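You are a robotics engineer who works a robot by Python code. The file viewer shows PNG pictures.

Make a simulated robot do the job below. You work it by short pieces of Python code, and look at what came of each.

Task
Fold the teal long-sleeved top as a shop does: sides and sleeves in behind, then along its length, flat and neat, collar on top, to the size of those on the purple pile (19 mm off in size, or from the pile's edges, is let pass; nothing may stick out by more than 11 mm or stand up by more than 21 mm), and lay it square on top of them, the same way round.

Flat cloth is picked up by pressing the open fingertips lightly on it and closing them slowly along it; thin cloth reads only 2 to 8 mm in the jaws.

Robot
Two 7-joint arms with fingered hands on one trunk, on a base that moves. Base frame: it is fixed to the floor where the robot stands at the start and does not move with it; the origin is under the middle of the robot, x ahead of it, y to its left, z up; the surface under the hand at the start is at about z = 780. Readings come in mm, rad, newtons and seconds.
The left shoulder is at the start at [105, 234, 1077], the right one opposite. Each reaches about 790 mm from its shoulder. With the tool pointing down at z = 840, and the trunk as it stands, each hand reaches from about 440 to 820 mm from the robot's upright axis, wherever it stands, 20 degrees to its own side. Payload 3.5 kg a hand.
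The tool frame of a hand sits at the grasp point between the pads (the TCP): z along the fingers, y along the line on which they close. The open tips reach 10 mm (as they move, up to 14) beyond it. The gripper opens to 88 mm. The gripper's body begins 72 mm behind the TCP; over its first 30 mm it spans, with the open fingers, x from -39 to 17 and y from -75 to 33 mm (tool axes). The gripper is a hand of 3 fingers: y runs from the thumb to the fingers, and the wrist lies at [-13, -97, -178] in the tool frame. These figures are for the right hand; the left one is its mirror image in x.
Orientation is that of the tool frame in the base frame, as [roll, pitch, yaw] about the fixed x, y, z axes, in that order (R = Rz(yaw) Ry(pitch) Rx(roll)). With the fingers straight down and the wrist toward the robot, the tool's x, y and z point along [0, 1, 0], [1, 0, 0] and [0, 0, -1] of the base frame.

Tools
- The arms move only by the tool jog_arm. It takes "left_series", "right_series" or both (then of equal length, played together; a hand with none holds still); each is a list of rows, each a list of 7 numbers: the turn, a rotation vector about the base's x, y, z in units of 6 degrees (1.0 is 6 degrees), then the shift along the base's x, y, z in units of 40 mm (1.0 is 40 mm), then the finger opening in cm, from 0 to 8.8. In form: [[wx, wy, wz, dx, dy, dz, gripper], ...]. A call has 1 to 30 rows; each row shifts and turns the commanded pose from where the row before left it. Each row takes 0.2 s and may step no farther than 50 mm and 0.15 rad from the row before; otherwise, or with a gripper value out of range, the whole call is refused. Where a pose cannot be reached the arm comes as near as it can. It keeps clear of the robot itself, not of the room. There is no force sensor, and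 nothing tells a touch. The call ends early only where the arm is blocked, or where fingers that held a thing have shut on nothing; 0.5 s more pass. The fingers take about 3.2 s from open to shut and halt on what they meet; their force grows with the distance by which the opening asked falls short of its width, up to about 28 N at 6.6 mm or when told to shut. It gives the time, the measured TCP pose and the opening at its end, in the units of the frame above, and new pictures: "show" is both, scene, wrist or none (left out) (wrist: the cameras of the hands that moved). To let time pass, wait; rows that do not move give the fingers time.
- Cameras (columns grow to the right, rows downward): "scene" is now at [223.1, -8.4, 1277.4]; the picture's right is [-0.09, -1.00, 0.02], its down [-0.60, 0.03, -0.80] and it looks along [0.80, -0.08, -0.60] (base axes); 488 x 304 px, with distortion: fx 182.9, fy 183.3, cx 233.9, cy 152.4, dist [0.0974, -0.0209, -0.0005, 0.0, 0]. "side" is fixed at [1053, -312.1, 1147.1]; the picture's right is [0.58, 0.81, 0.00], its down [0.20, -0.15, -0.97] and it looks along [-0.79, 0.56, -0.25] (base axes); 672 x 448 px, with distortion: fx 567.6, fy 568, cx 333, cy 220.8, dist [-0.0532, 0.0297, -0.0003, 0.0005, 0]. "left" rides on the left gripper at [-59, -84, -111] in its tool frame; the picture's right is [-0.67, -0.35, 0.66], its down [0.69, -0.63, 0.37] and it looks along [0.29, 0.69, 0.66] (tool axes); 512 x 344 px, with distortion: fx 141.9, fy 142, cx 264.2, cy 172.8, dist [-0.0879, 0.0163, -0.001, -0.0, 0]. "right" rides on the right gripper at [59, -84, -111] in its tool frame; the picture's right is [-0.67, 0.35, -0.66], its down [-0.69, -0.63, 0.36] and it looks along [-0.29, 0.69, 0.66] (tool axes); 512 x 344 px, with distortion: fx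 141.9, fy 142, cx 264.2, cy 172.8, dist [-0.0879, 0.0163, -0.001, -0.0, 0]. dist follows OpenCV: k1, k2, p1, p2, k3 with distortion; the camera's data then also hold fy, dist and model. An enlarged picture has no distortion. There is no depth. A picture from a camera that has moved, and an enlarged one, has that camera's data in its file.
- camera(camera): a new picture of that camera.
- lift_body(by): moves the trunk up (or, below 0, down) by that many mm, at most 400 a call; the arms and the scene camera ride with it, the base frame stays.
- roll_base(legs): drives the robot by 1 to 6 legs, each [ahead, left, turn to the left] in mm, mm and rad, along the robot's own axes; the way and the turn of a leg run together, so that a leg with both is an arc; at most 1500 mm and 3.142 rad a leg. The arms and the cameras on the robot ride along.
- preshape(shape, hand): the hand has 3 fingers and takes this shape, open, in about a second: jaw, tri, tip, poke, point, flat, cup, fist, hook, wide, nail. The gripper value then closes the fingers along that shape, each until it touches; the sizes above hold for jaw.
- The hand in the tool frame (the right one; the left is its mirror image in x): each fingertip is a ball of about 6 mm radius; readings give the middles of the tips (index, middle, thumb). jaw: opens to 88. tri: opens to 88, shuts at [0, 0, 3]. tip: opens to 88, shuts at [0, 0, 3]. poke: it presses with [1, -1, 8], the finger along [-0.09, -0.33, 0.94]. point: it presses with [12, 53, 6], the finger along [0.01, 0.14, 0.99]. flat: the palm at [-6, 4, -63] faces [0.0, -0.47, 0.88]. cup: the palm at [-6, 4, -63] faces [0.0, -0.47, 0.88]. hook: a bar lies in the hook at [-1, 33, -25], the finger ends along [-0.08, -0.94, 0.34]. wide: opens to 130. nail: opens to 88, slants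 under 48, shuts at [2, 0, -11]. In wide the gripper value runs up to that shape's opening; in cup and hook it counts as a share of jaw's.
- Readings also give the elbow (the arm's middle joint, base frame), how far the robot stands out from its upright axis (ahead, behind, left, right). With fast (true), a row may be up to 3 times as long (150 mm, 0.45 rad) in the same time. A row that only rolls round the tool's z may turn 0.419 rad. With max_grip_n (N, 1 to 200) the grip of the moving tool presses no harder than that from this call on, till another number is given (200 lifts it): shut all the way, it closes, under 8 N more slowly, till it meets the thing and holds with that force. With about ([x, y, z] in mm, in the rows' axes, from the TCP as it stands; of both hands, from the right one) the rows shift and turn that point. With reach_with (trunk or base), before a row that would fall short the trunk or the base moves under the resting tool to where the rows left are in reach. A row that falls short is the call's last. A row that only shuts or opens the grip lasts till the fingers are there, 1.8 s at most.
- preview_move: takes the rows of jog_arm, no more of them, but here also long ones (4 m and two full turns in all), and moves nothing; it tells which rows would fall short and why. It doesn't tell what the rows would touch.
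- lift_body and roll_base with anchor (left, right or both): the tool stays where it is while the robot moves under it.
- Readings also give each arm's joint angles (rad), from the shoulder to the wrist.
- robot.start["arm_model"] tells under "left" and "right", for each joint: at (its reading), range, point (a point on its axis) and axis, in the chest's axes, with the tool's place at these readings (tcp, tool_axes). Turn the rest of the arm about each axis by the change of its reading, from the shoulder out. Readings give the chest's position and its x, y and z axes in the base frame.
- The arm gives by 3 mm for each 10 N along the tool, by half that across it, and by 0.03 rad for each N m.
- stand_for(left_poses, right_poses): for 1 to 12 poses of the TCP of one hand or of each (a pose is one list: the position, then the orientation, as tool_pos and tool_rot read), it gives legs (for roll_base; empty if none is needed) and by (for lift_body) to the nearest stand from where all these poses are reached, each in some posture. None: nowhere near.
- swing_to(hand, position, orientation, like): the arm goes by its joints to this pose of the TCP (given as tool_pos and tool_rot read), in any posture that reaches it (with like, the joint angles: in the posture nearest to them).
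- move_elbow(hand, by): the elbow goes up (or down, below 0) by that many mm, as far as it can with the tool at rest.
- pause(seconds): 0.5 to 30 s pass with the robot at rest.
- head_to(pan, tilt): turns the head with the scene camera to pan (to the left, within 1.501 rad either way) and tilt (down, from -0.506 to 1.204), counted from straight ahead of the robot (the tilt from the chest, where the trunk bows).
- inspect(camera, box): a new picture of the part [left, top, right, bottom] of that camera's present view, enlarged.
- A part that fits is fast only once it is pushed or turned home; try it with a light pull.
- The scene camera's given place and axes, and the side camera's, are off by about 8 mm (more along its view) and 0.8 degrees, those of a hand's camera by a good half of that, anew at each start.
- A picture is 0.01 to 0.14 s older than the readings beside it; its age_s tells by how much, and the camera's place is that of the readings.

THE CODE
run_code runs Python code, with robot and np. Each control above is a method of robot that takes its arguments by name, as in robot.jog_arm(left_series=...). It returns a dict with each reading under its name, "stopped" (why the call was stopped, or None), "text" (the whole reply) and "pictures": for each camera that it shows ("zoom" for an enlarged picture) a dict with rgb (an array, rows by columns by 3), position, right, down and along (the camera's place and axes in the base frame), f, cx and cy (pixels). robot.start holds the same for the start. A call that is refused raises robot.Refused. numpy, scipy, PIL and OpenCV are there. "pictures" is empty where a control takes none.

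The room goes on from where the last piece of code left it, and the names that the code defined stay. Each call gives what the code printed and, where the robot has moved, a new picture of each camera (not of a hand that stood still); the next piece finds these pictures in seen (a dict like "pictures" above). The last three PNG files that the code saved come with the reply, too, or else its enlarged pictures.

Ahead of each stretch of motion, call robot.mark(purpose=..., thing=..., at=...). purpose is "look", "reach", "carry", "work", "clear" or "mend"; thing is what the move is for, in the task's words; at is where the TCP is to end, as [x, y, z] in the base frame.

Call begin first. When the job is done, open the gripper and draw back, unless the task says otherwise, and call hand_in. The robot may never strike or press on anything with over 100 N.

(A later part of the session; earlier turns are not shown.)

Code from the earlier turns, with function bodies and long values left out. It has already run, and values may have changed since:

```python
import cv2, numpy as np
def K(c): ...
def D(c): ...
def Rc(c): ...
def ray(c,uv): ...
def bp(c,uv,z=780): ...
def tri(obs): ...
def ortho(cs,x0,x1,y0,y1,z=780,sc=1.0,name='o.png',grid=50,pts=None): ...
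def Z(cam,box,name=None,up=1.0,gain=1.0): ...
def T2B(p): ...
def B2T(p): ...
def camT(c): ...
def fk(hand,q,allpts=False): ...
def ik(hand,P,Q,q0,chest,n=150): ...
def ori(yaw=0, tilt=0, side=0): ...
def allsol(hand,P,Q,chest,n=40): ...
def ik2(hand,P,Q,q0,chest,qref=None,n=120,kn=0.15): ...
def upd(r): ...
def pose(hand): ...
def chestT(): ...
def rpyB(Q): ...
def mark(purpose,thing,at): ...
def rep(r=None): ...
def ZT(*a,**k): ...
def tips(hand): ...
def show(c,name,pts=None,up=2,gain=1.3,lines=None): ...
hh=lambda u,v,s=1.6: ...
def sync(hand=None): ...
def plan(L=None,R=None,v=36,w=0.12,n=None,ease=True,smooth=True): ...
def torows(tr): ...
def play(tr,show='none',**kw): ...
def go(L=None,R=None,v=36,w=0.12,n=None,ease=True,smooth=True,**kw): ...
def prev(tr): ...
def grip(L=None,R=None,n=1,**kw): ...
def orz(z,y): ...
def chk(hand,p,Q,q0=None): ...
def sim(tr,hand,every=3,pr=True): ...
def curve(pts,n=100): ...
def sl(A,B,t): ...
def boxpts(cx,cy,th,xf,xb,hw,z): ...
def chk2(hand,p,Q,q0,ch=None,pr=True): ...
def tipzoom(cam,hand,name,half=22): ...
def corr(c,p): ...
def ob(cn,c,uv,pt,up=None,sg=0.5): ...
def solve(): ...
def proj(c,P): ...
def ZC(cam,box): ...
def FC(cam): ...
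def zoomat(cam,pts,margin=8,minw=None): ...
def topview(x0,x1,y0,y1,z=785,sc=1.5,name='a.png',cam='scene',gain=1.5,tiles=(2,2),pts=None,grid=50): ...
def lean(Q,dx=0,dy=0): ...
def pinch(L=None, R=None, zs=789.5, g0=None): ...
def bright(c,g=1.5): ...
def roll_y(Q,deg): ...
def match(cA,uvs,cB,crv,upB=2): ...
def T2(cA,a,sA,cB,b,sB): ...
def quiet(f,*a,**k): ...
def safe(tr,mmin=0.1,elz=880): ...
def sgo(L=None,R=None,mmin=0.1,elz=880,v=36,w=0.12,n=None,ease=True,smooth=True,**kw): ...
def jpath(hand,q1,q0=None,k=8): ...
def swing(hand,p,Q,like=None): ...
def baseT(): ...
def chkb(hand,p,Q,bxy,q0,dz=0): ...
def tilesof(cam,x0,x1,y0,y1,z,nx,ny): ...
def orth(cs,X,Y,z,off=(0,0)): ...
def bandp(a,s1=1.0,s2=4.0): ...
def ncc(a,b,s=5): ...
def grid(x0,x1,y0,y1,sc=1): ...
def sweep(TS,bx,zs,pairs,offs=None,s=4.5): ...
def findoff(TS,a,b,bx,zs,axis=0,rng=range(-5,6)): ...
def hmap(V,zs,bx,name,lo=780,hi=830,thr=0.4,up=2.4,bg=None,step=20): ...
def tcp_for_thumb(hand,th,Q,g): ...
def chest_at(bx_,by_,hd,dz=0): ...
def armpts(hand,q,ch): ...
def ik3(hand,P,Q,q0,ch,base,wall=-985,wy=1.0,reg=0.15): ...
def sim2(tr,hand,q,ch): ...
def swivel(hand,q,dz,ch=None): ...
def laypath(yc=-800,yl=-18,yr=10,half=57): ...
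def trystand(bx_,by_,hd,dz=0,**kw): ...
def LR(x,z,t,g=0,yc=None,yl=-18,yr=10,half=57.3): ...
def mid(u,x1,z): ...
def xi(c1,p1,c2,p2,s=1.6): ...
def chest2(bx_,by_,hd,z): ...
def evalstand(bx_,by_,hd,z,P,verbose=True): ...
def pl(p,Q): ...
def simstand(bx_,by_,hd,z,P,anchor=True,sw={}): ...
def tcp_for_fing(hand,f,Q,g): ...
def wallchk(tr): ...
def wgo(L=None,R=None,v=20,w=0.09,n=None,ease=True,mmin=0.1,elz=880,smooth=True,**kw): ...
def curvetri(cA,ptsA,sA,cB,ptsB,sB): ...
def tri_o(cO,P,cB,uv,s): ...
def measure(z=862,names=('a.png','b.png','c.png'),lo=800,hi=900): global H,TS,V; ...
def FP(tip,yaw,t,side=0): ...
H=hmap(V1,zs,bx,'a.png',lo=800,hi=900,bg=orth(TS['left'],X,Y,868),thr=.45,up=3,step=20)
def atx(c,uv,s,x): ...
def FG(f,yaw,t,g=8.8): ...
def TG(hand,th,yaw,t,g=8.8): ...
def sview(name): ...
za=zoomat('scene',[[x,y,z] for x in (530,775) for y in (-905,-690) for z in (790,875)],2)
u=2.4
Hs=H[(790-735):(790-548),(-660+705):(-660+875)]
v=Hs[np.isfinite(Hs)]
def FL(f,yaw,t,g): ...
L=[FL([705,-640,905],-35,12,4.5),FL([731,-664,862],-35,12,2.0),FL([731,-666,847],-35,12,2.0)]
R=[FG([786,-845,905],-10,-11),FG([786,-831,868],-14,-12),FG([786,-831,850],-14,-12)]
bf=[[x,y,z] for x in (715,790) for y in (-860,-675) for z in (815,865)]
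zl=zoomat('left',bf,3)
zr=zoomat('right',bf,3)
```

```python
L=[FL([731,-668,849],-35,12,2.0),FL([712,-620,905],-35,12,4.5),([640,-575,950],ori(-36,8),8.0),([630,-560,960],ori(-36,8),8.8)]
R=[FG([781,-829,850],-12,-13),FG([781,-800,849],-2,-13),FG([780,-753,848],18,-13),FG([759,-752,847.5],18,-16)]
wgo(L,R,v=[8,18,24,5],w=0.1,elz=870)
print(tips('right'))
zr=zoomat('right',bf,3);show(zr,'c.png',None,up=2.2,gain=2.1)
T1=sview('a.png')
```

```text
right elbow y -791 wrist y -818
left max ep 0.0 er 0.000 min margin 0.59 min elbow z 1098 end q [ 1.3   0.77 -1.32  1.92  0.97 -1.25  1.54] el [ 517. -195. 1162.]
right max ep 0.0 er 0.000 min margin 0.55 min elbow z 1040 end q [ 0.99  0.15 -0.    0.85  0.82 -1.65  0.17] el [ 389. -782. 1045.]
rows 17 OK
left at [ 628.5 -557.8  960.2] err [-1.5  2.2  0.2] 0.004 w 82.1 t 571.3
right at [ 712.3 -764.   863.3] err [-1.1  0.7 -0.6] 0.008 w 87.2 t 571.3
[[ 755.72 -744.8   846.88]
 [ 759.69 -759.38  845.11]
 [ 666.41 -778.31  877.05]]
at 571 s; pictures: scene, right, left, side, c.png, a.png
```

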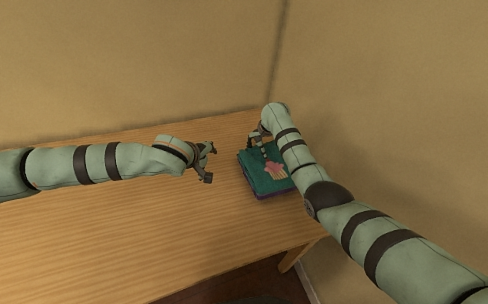

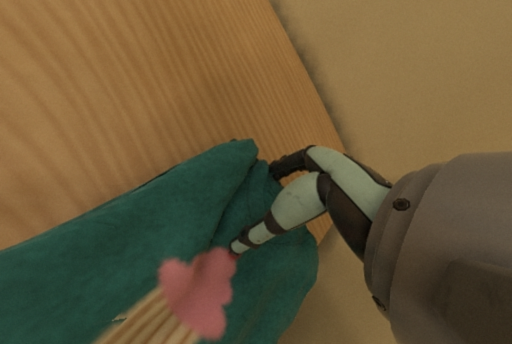

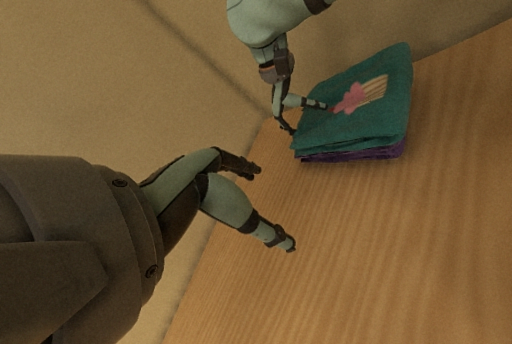

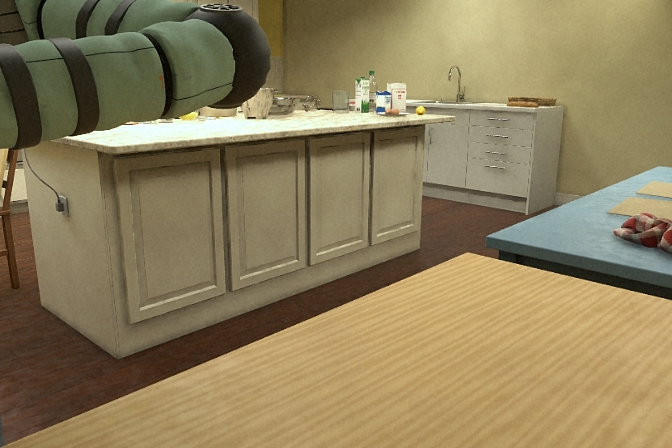

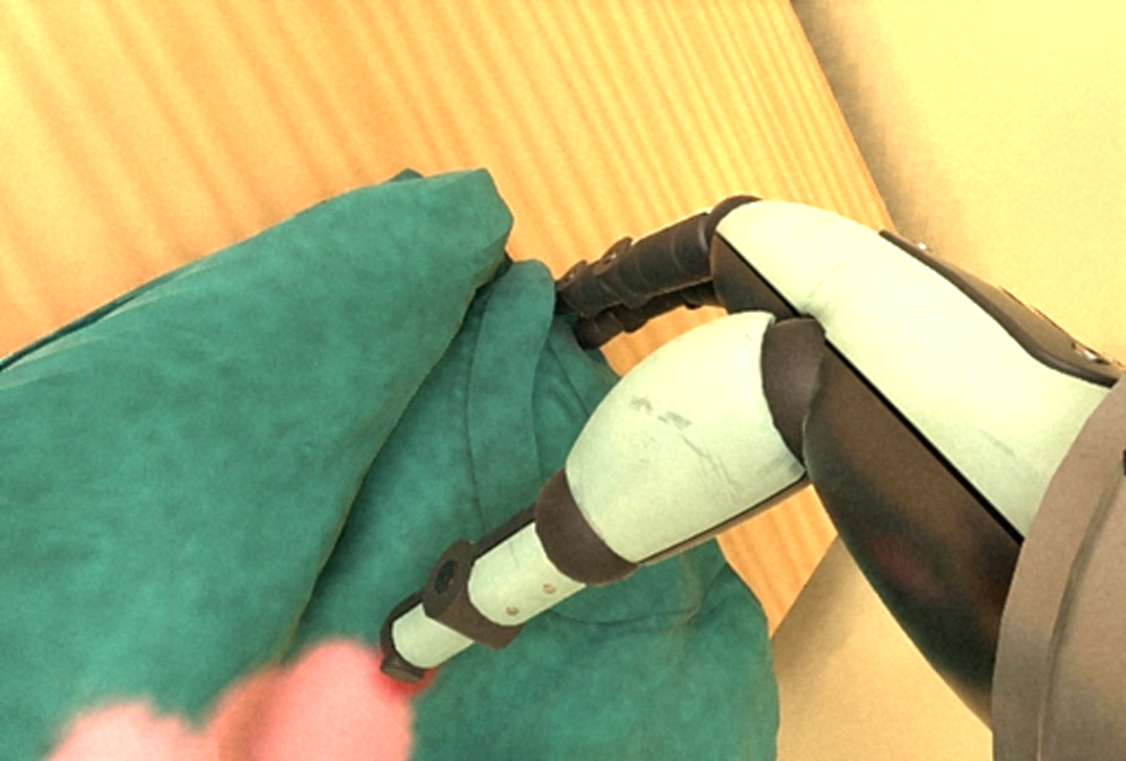

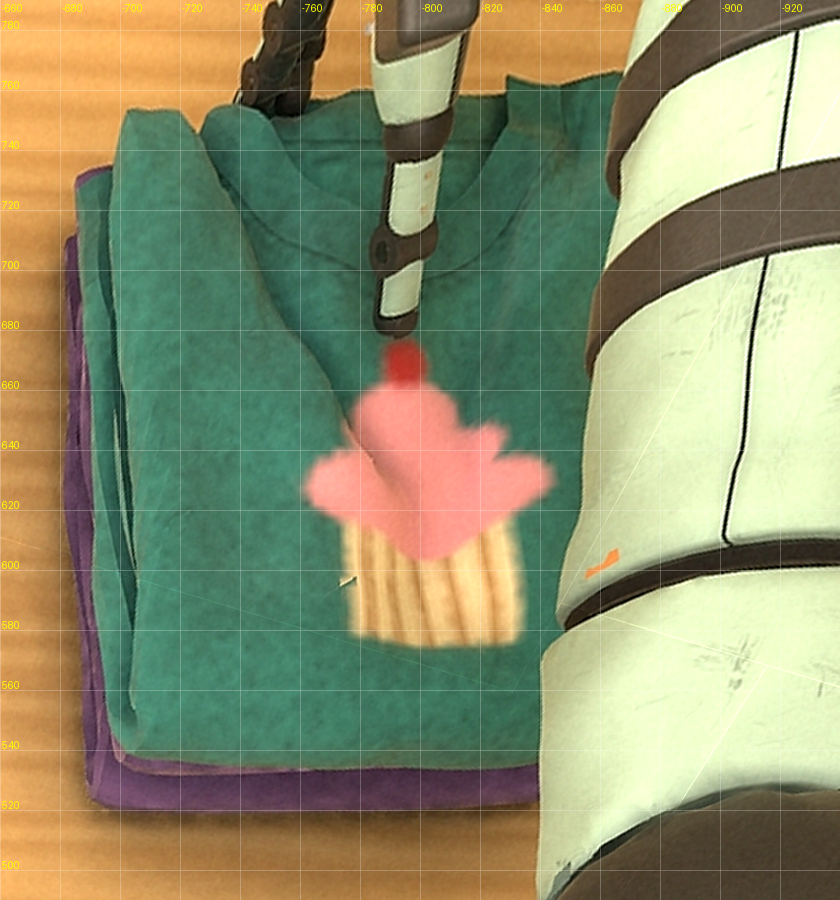

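```python
mark('clear','teal top',[735,-868,955])
r=wgo(R=[FG([779,-753,849],18,-13),FG([779,-770,900],10,-10),([735,-868,955],ori(-2,-9),8.8)])
rep()
try:
    measure()
except Exception as e:
    print('ERR',e)
```

```text
right elbow y -823 wrist y -878
right max ep 0.0 er 0.000 min margin 0.54 min elbow z 1047 end q [ 1.05  0.29  0.15  0.94  0.78 -1.73  0.39] el [ 394. -823. 1073.]
rows 11 OK
right at [ 733.9 -867.9  954.9] err [-1.1  0.1 -0.1] 0.004 w 87.2 t 573.9
t 573.9 stopped None
left [ 628.4 -558.1  960.2] y [ 0.8  -0.58  0.14] z [ 0.11 -0.08 -0.99] w 82.1 q [ 1.31  0.78 -1.34  1.94  0.98 -1.26  1.57] el [ 517. -192. 1167.]
right [ 733.9 -867.9  954.9] y [ 0.99 -0.04 -0.16] z [-0.16  0.01 -0.99] w 87.2 q [ 1.03  0.34  0.07  0.98  0.87 -1.75  0.45] el [ 390. -835. 1072.]
{'scene': array([ 269., -527., 1402.]), 'left': array([ 508., -548., 1061.]), 'right': array([ 670., -805., 1082.])}
at 574 s; pictures: scene, right, side, a.png, b.png, c.png
```

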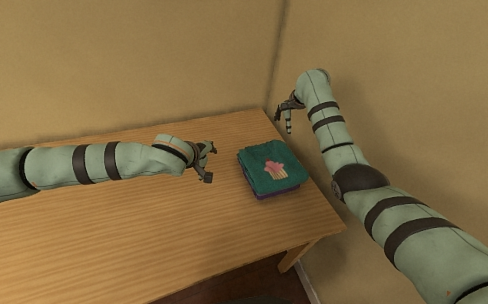

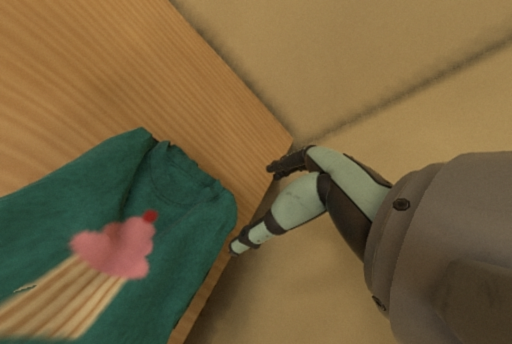

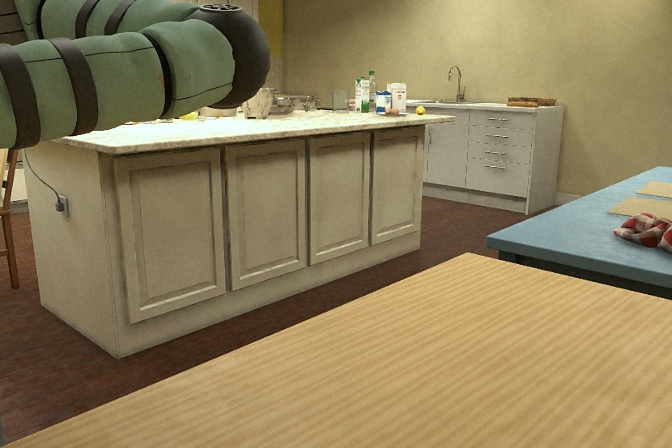

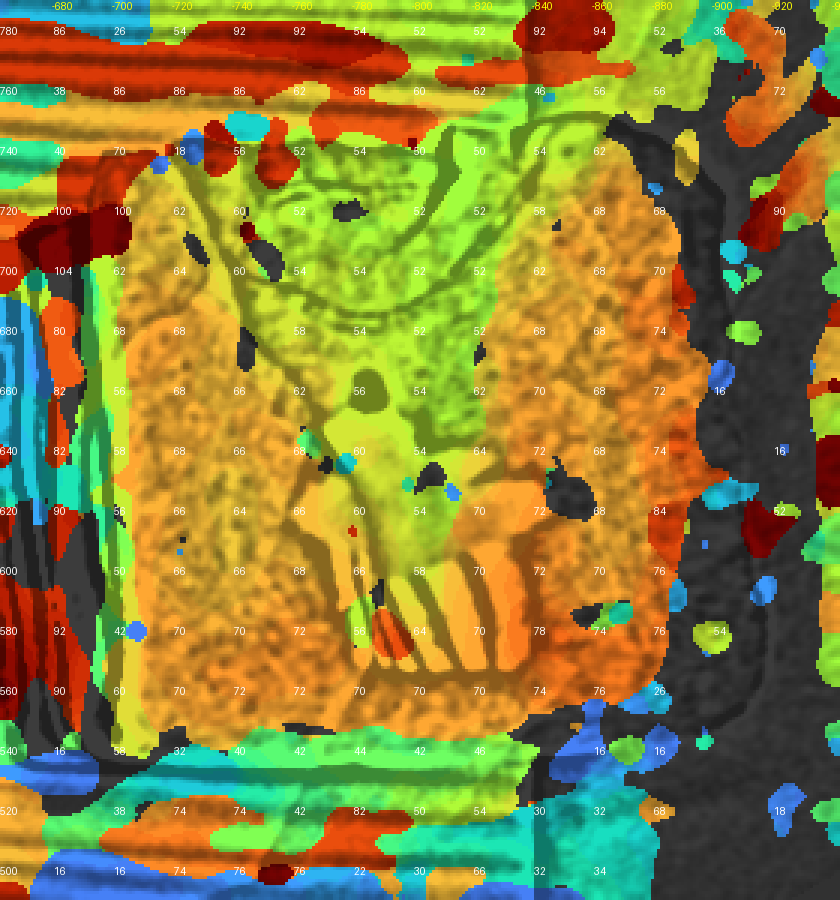

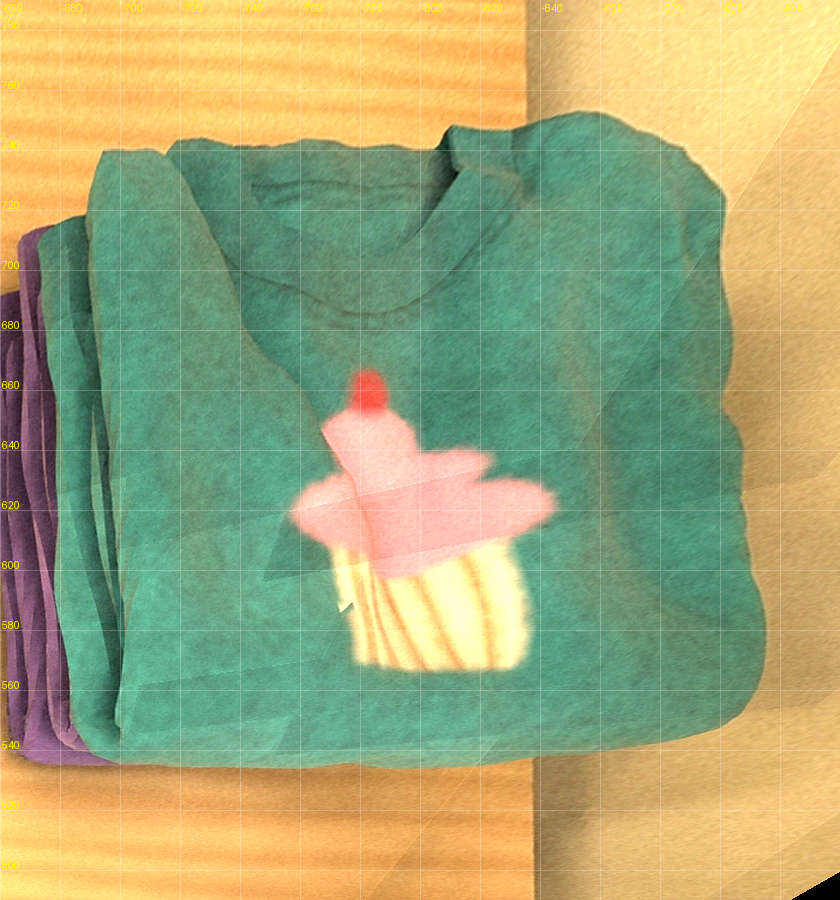

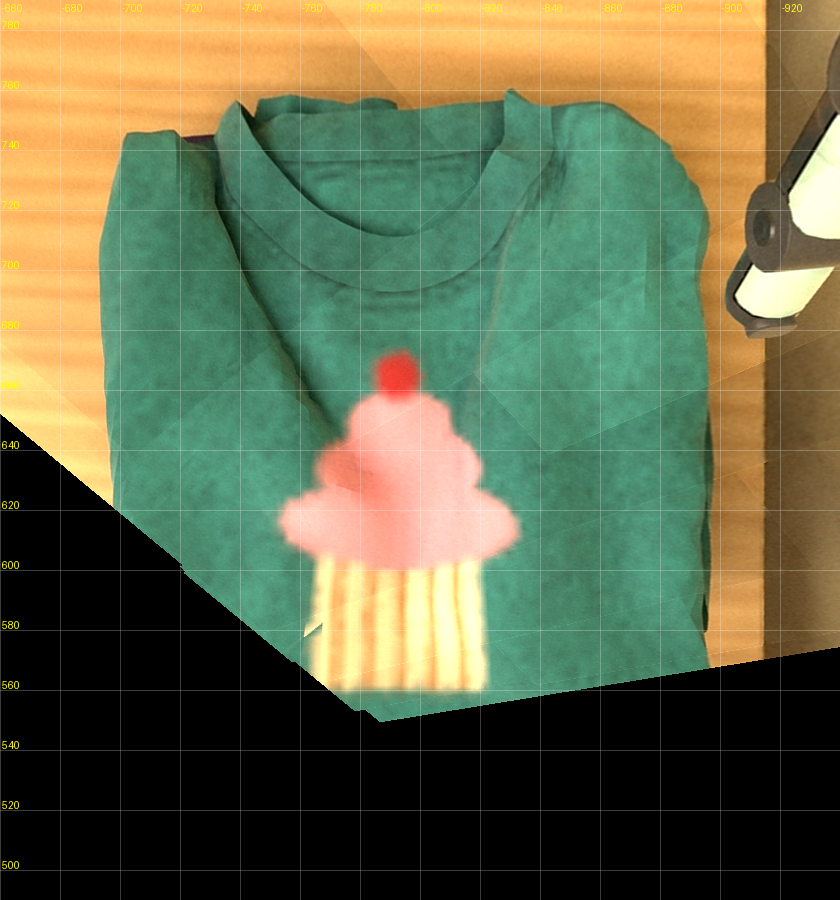

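```python
mark('clear','teal top',[640,-868,1010])
r=wgo(R=[([640,-868,1010],ori(0,4),8.8)])
rep()
z=robot.inspect(camera='scene',box=[225,125,325,210])
from PIL import Image
Image.fromarray(z['pictures']['zoom']['rgb']).save('b.png')
sview('a.png')
```

```text
right elbow y -850 wrist y -881
right max ep 0.0 er 0.000 min margin 0.73 min elbow z 992 end q [ 0.69  0.33  0.18  1.75  1.07 -2.05  0.62] el [ 316. -850.  992.]
rows 7 OK
right at [ 638.6 -867.6 1009.5] err [-1.4  0.4 -0.5] 0.007 w 87.2 t 575.7
t 575.7 stopped None
left [ 628.3 -558.1  960.2] y [ 0.8  -0.58  0.14] z [ 0.11 -0.08 -0.99] w 82.1 q [ 1.31  0.78 -1.34  1.94  0.98 -1.26  1.56] el [ 517. -193. 1167.]
right [ 638.6 -867.6 1009.5] y [ 1.   -0.01  0.07] z [ 0.07 -0.   -1.  ] w 87.2 q [ 0.69  0.31  0.2   1.77  1.06 -2.08  0.62] el [ 315. -844.  990.]
at 576 s; pictures: scene, right, side, b.png, a.png
```

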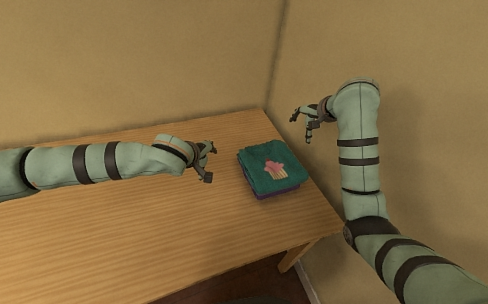

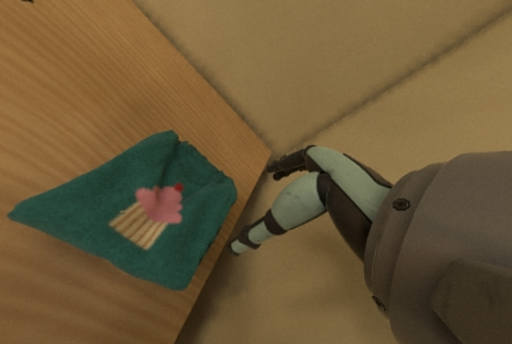

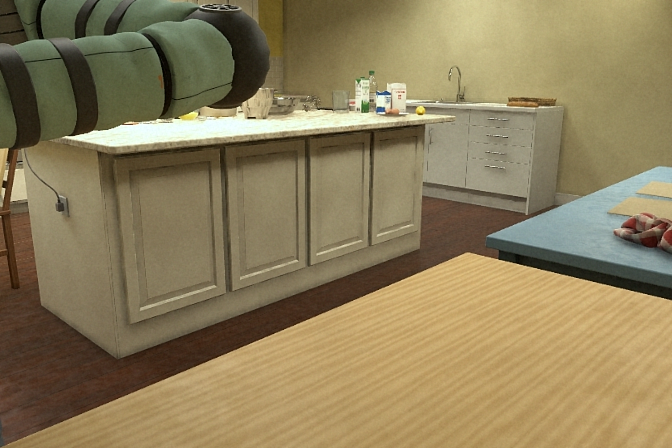

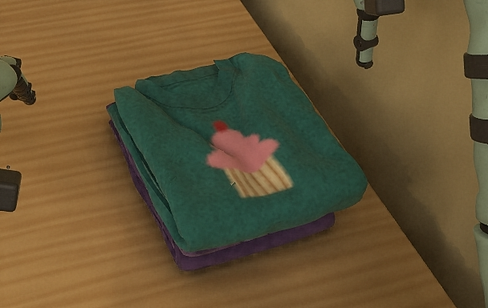

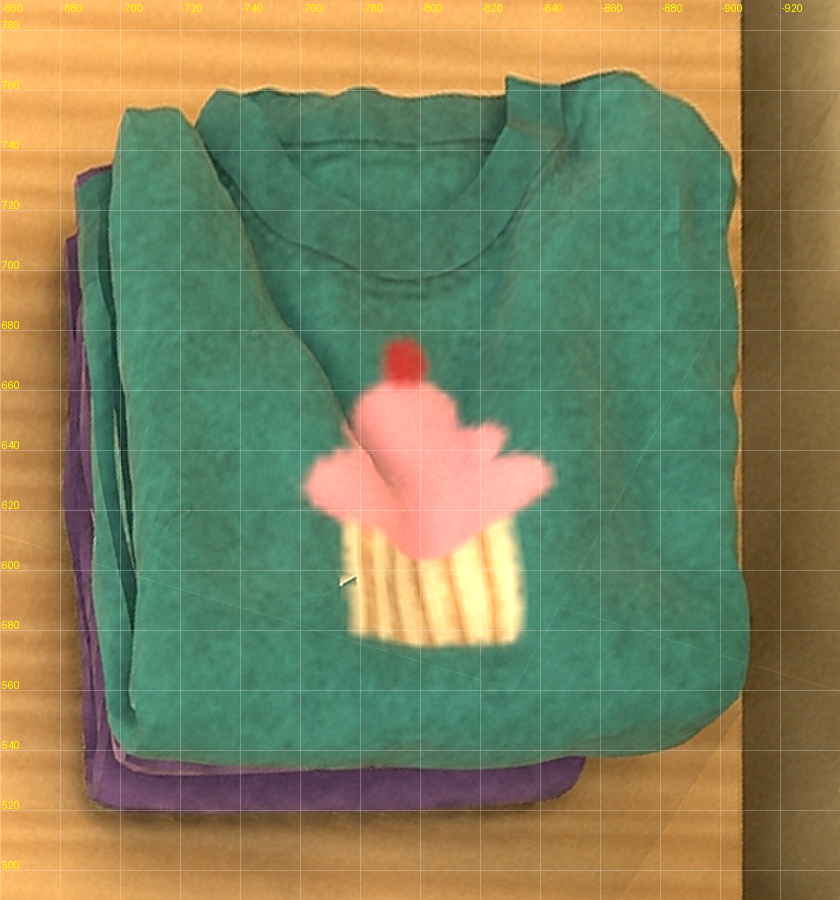

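Request:
hand_in()

```text
Handed in.
```

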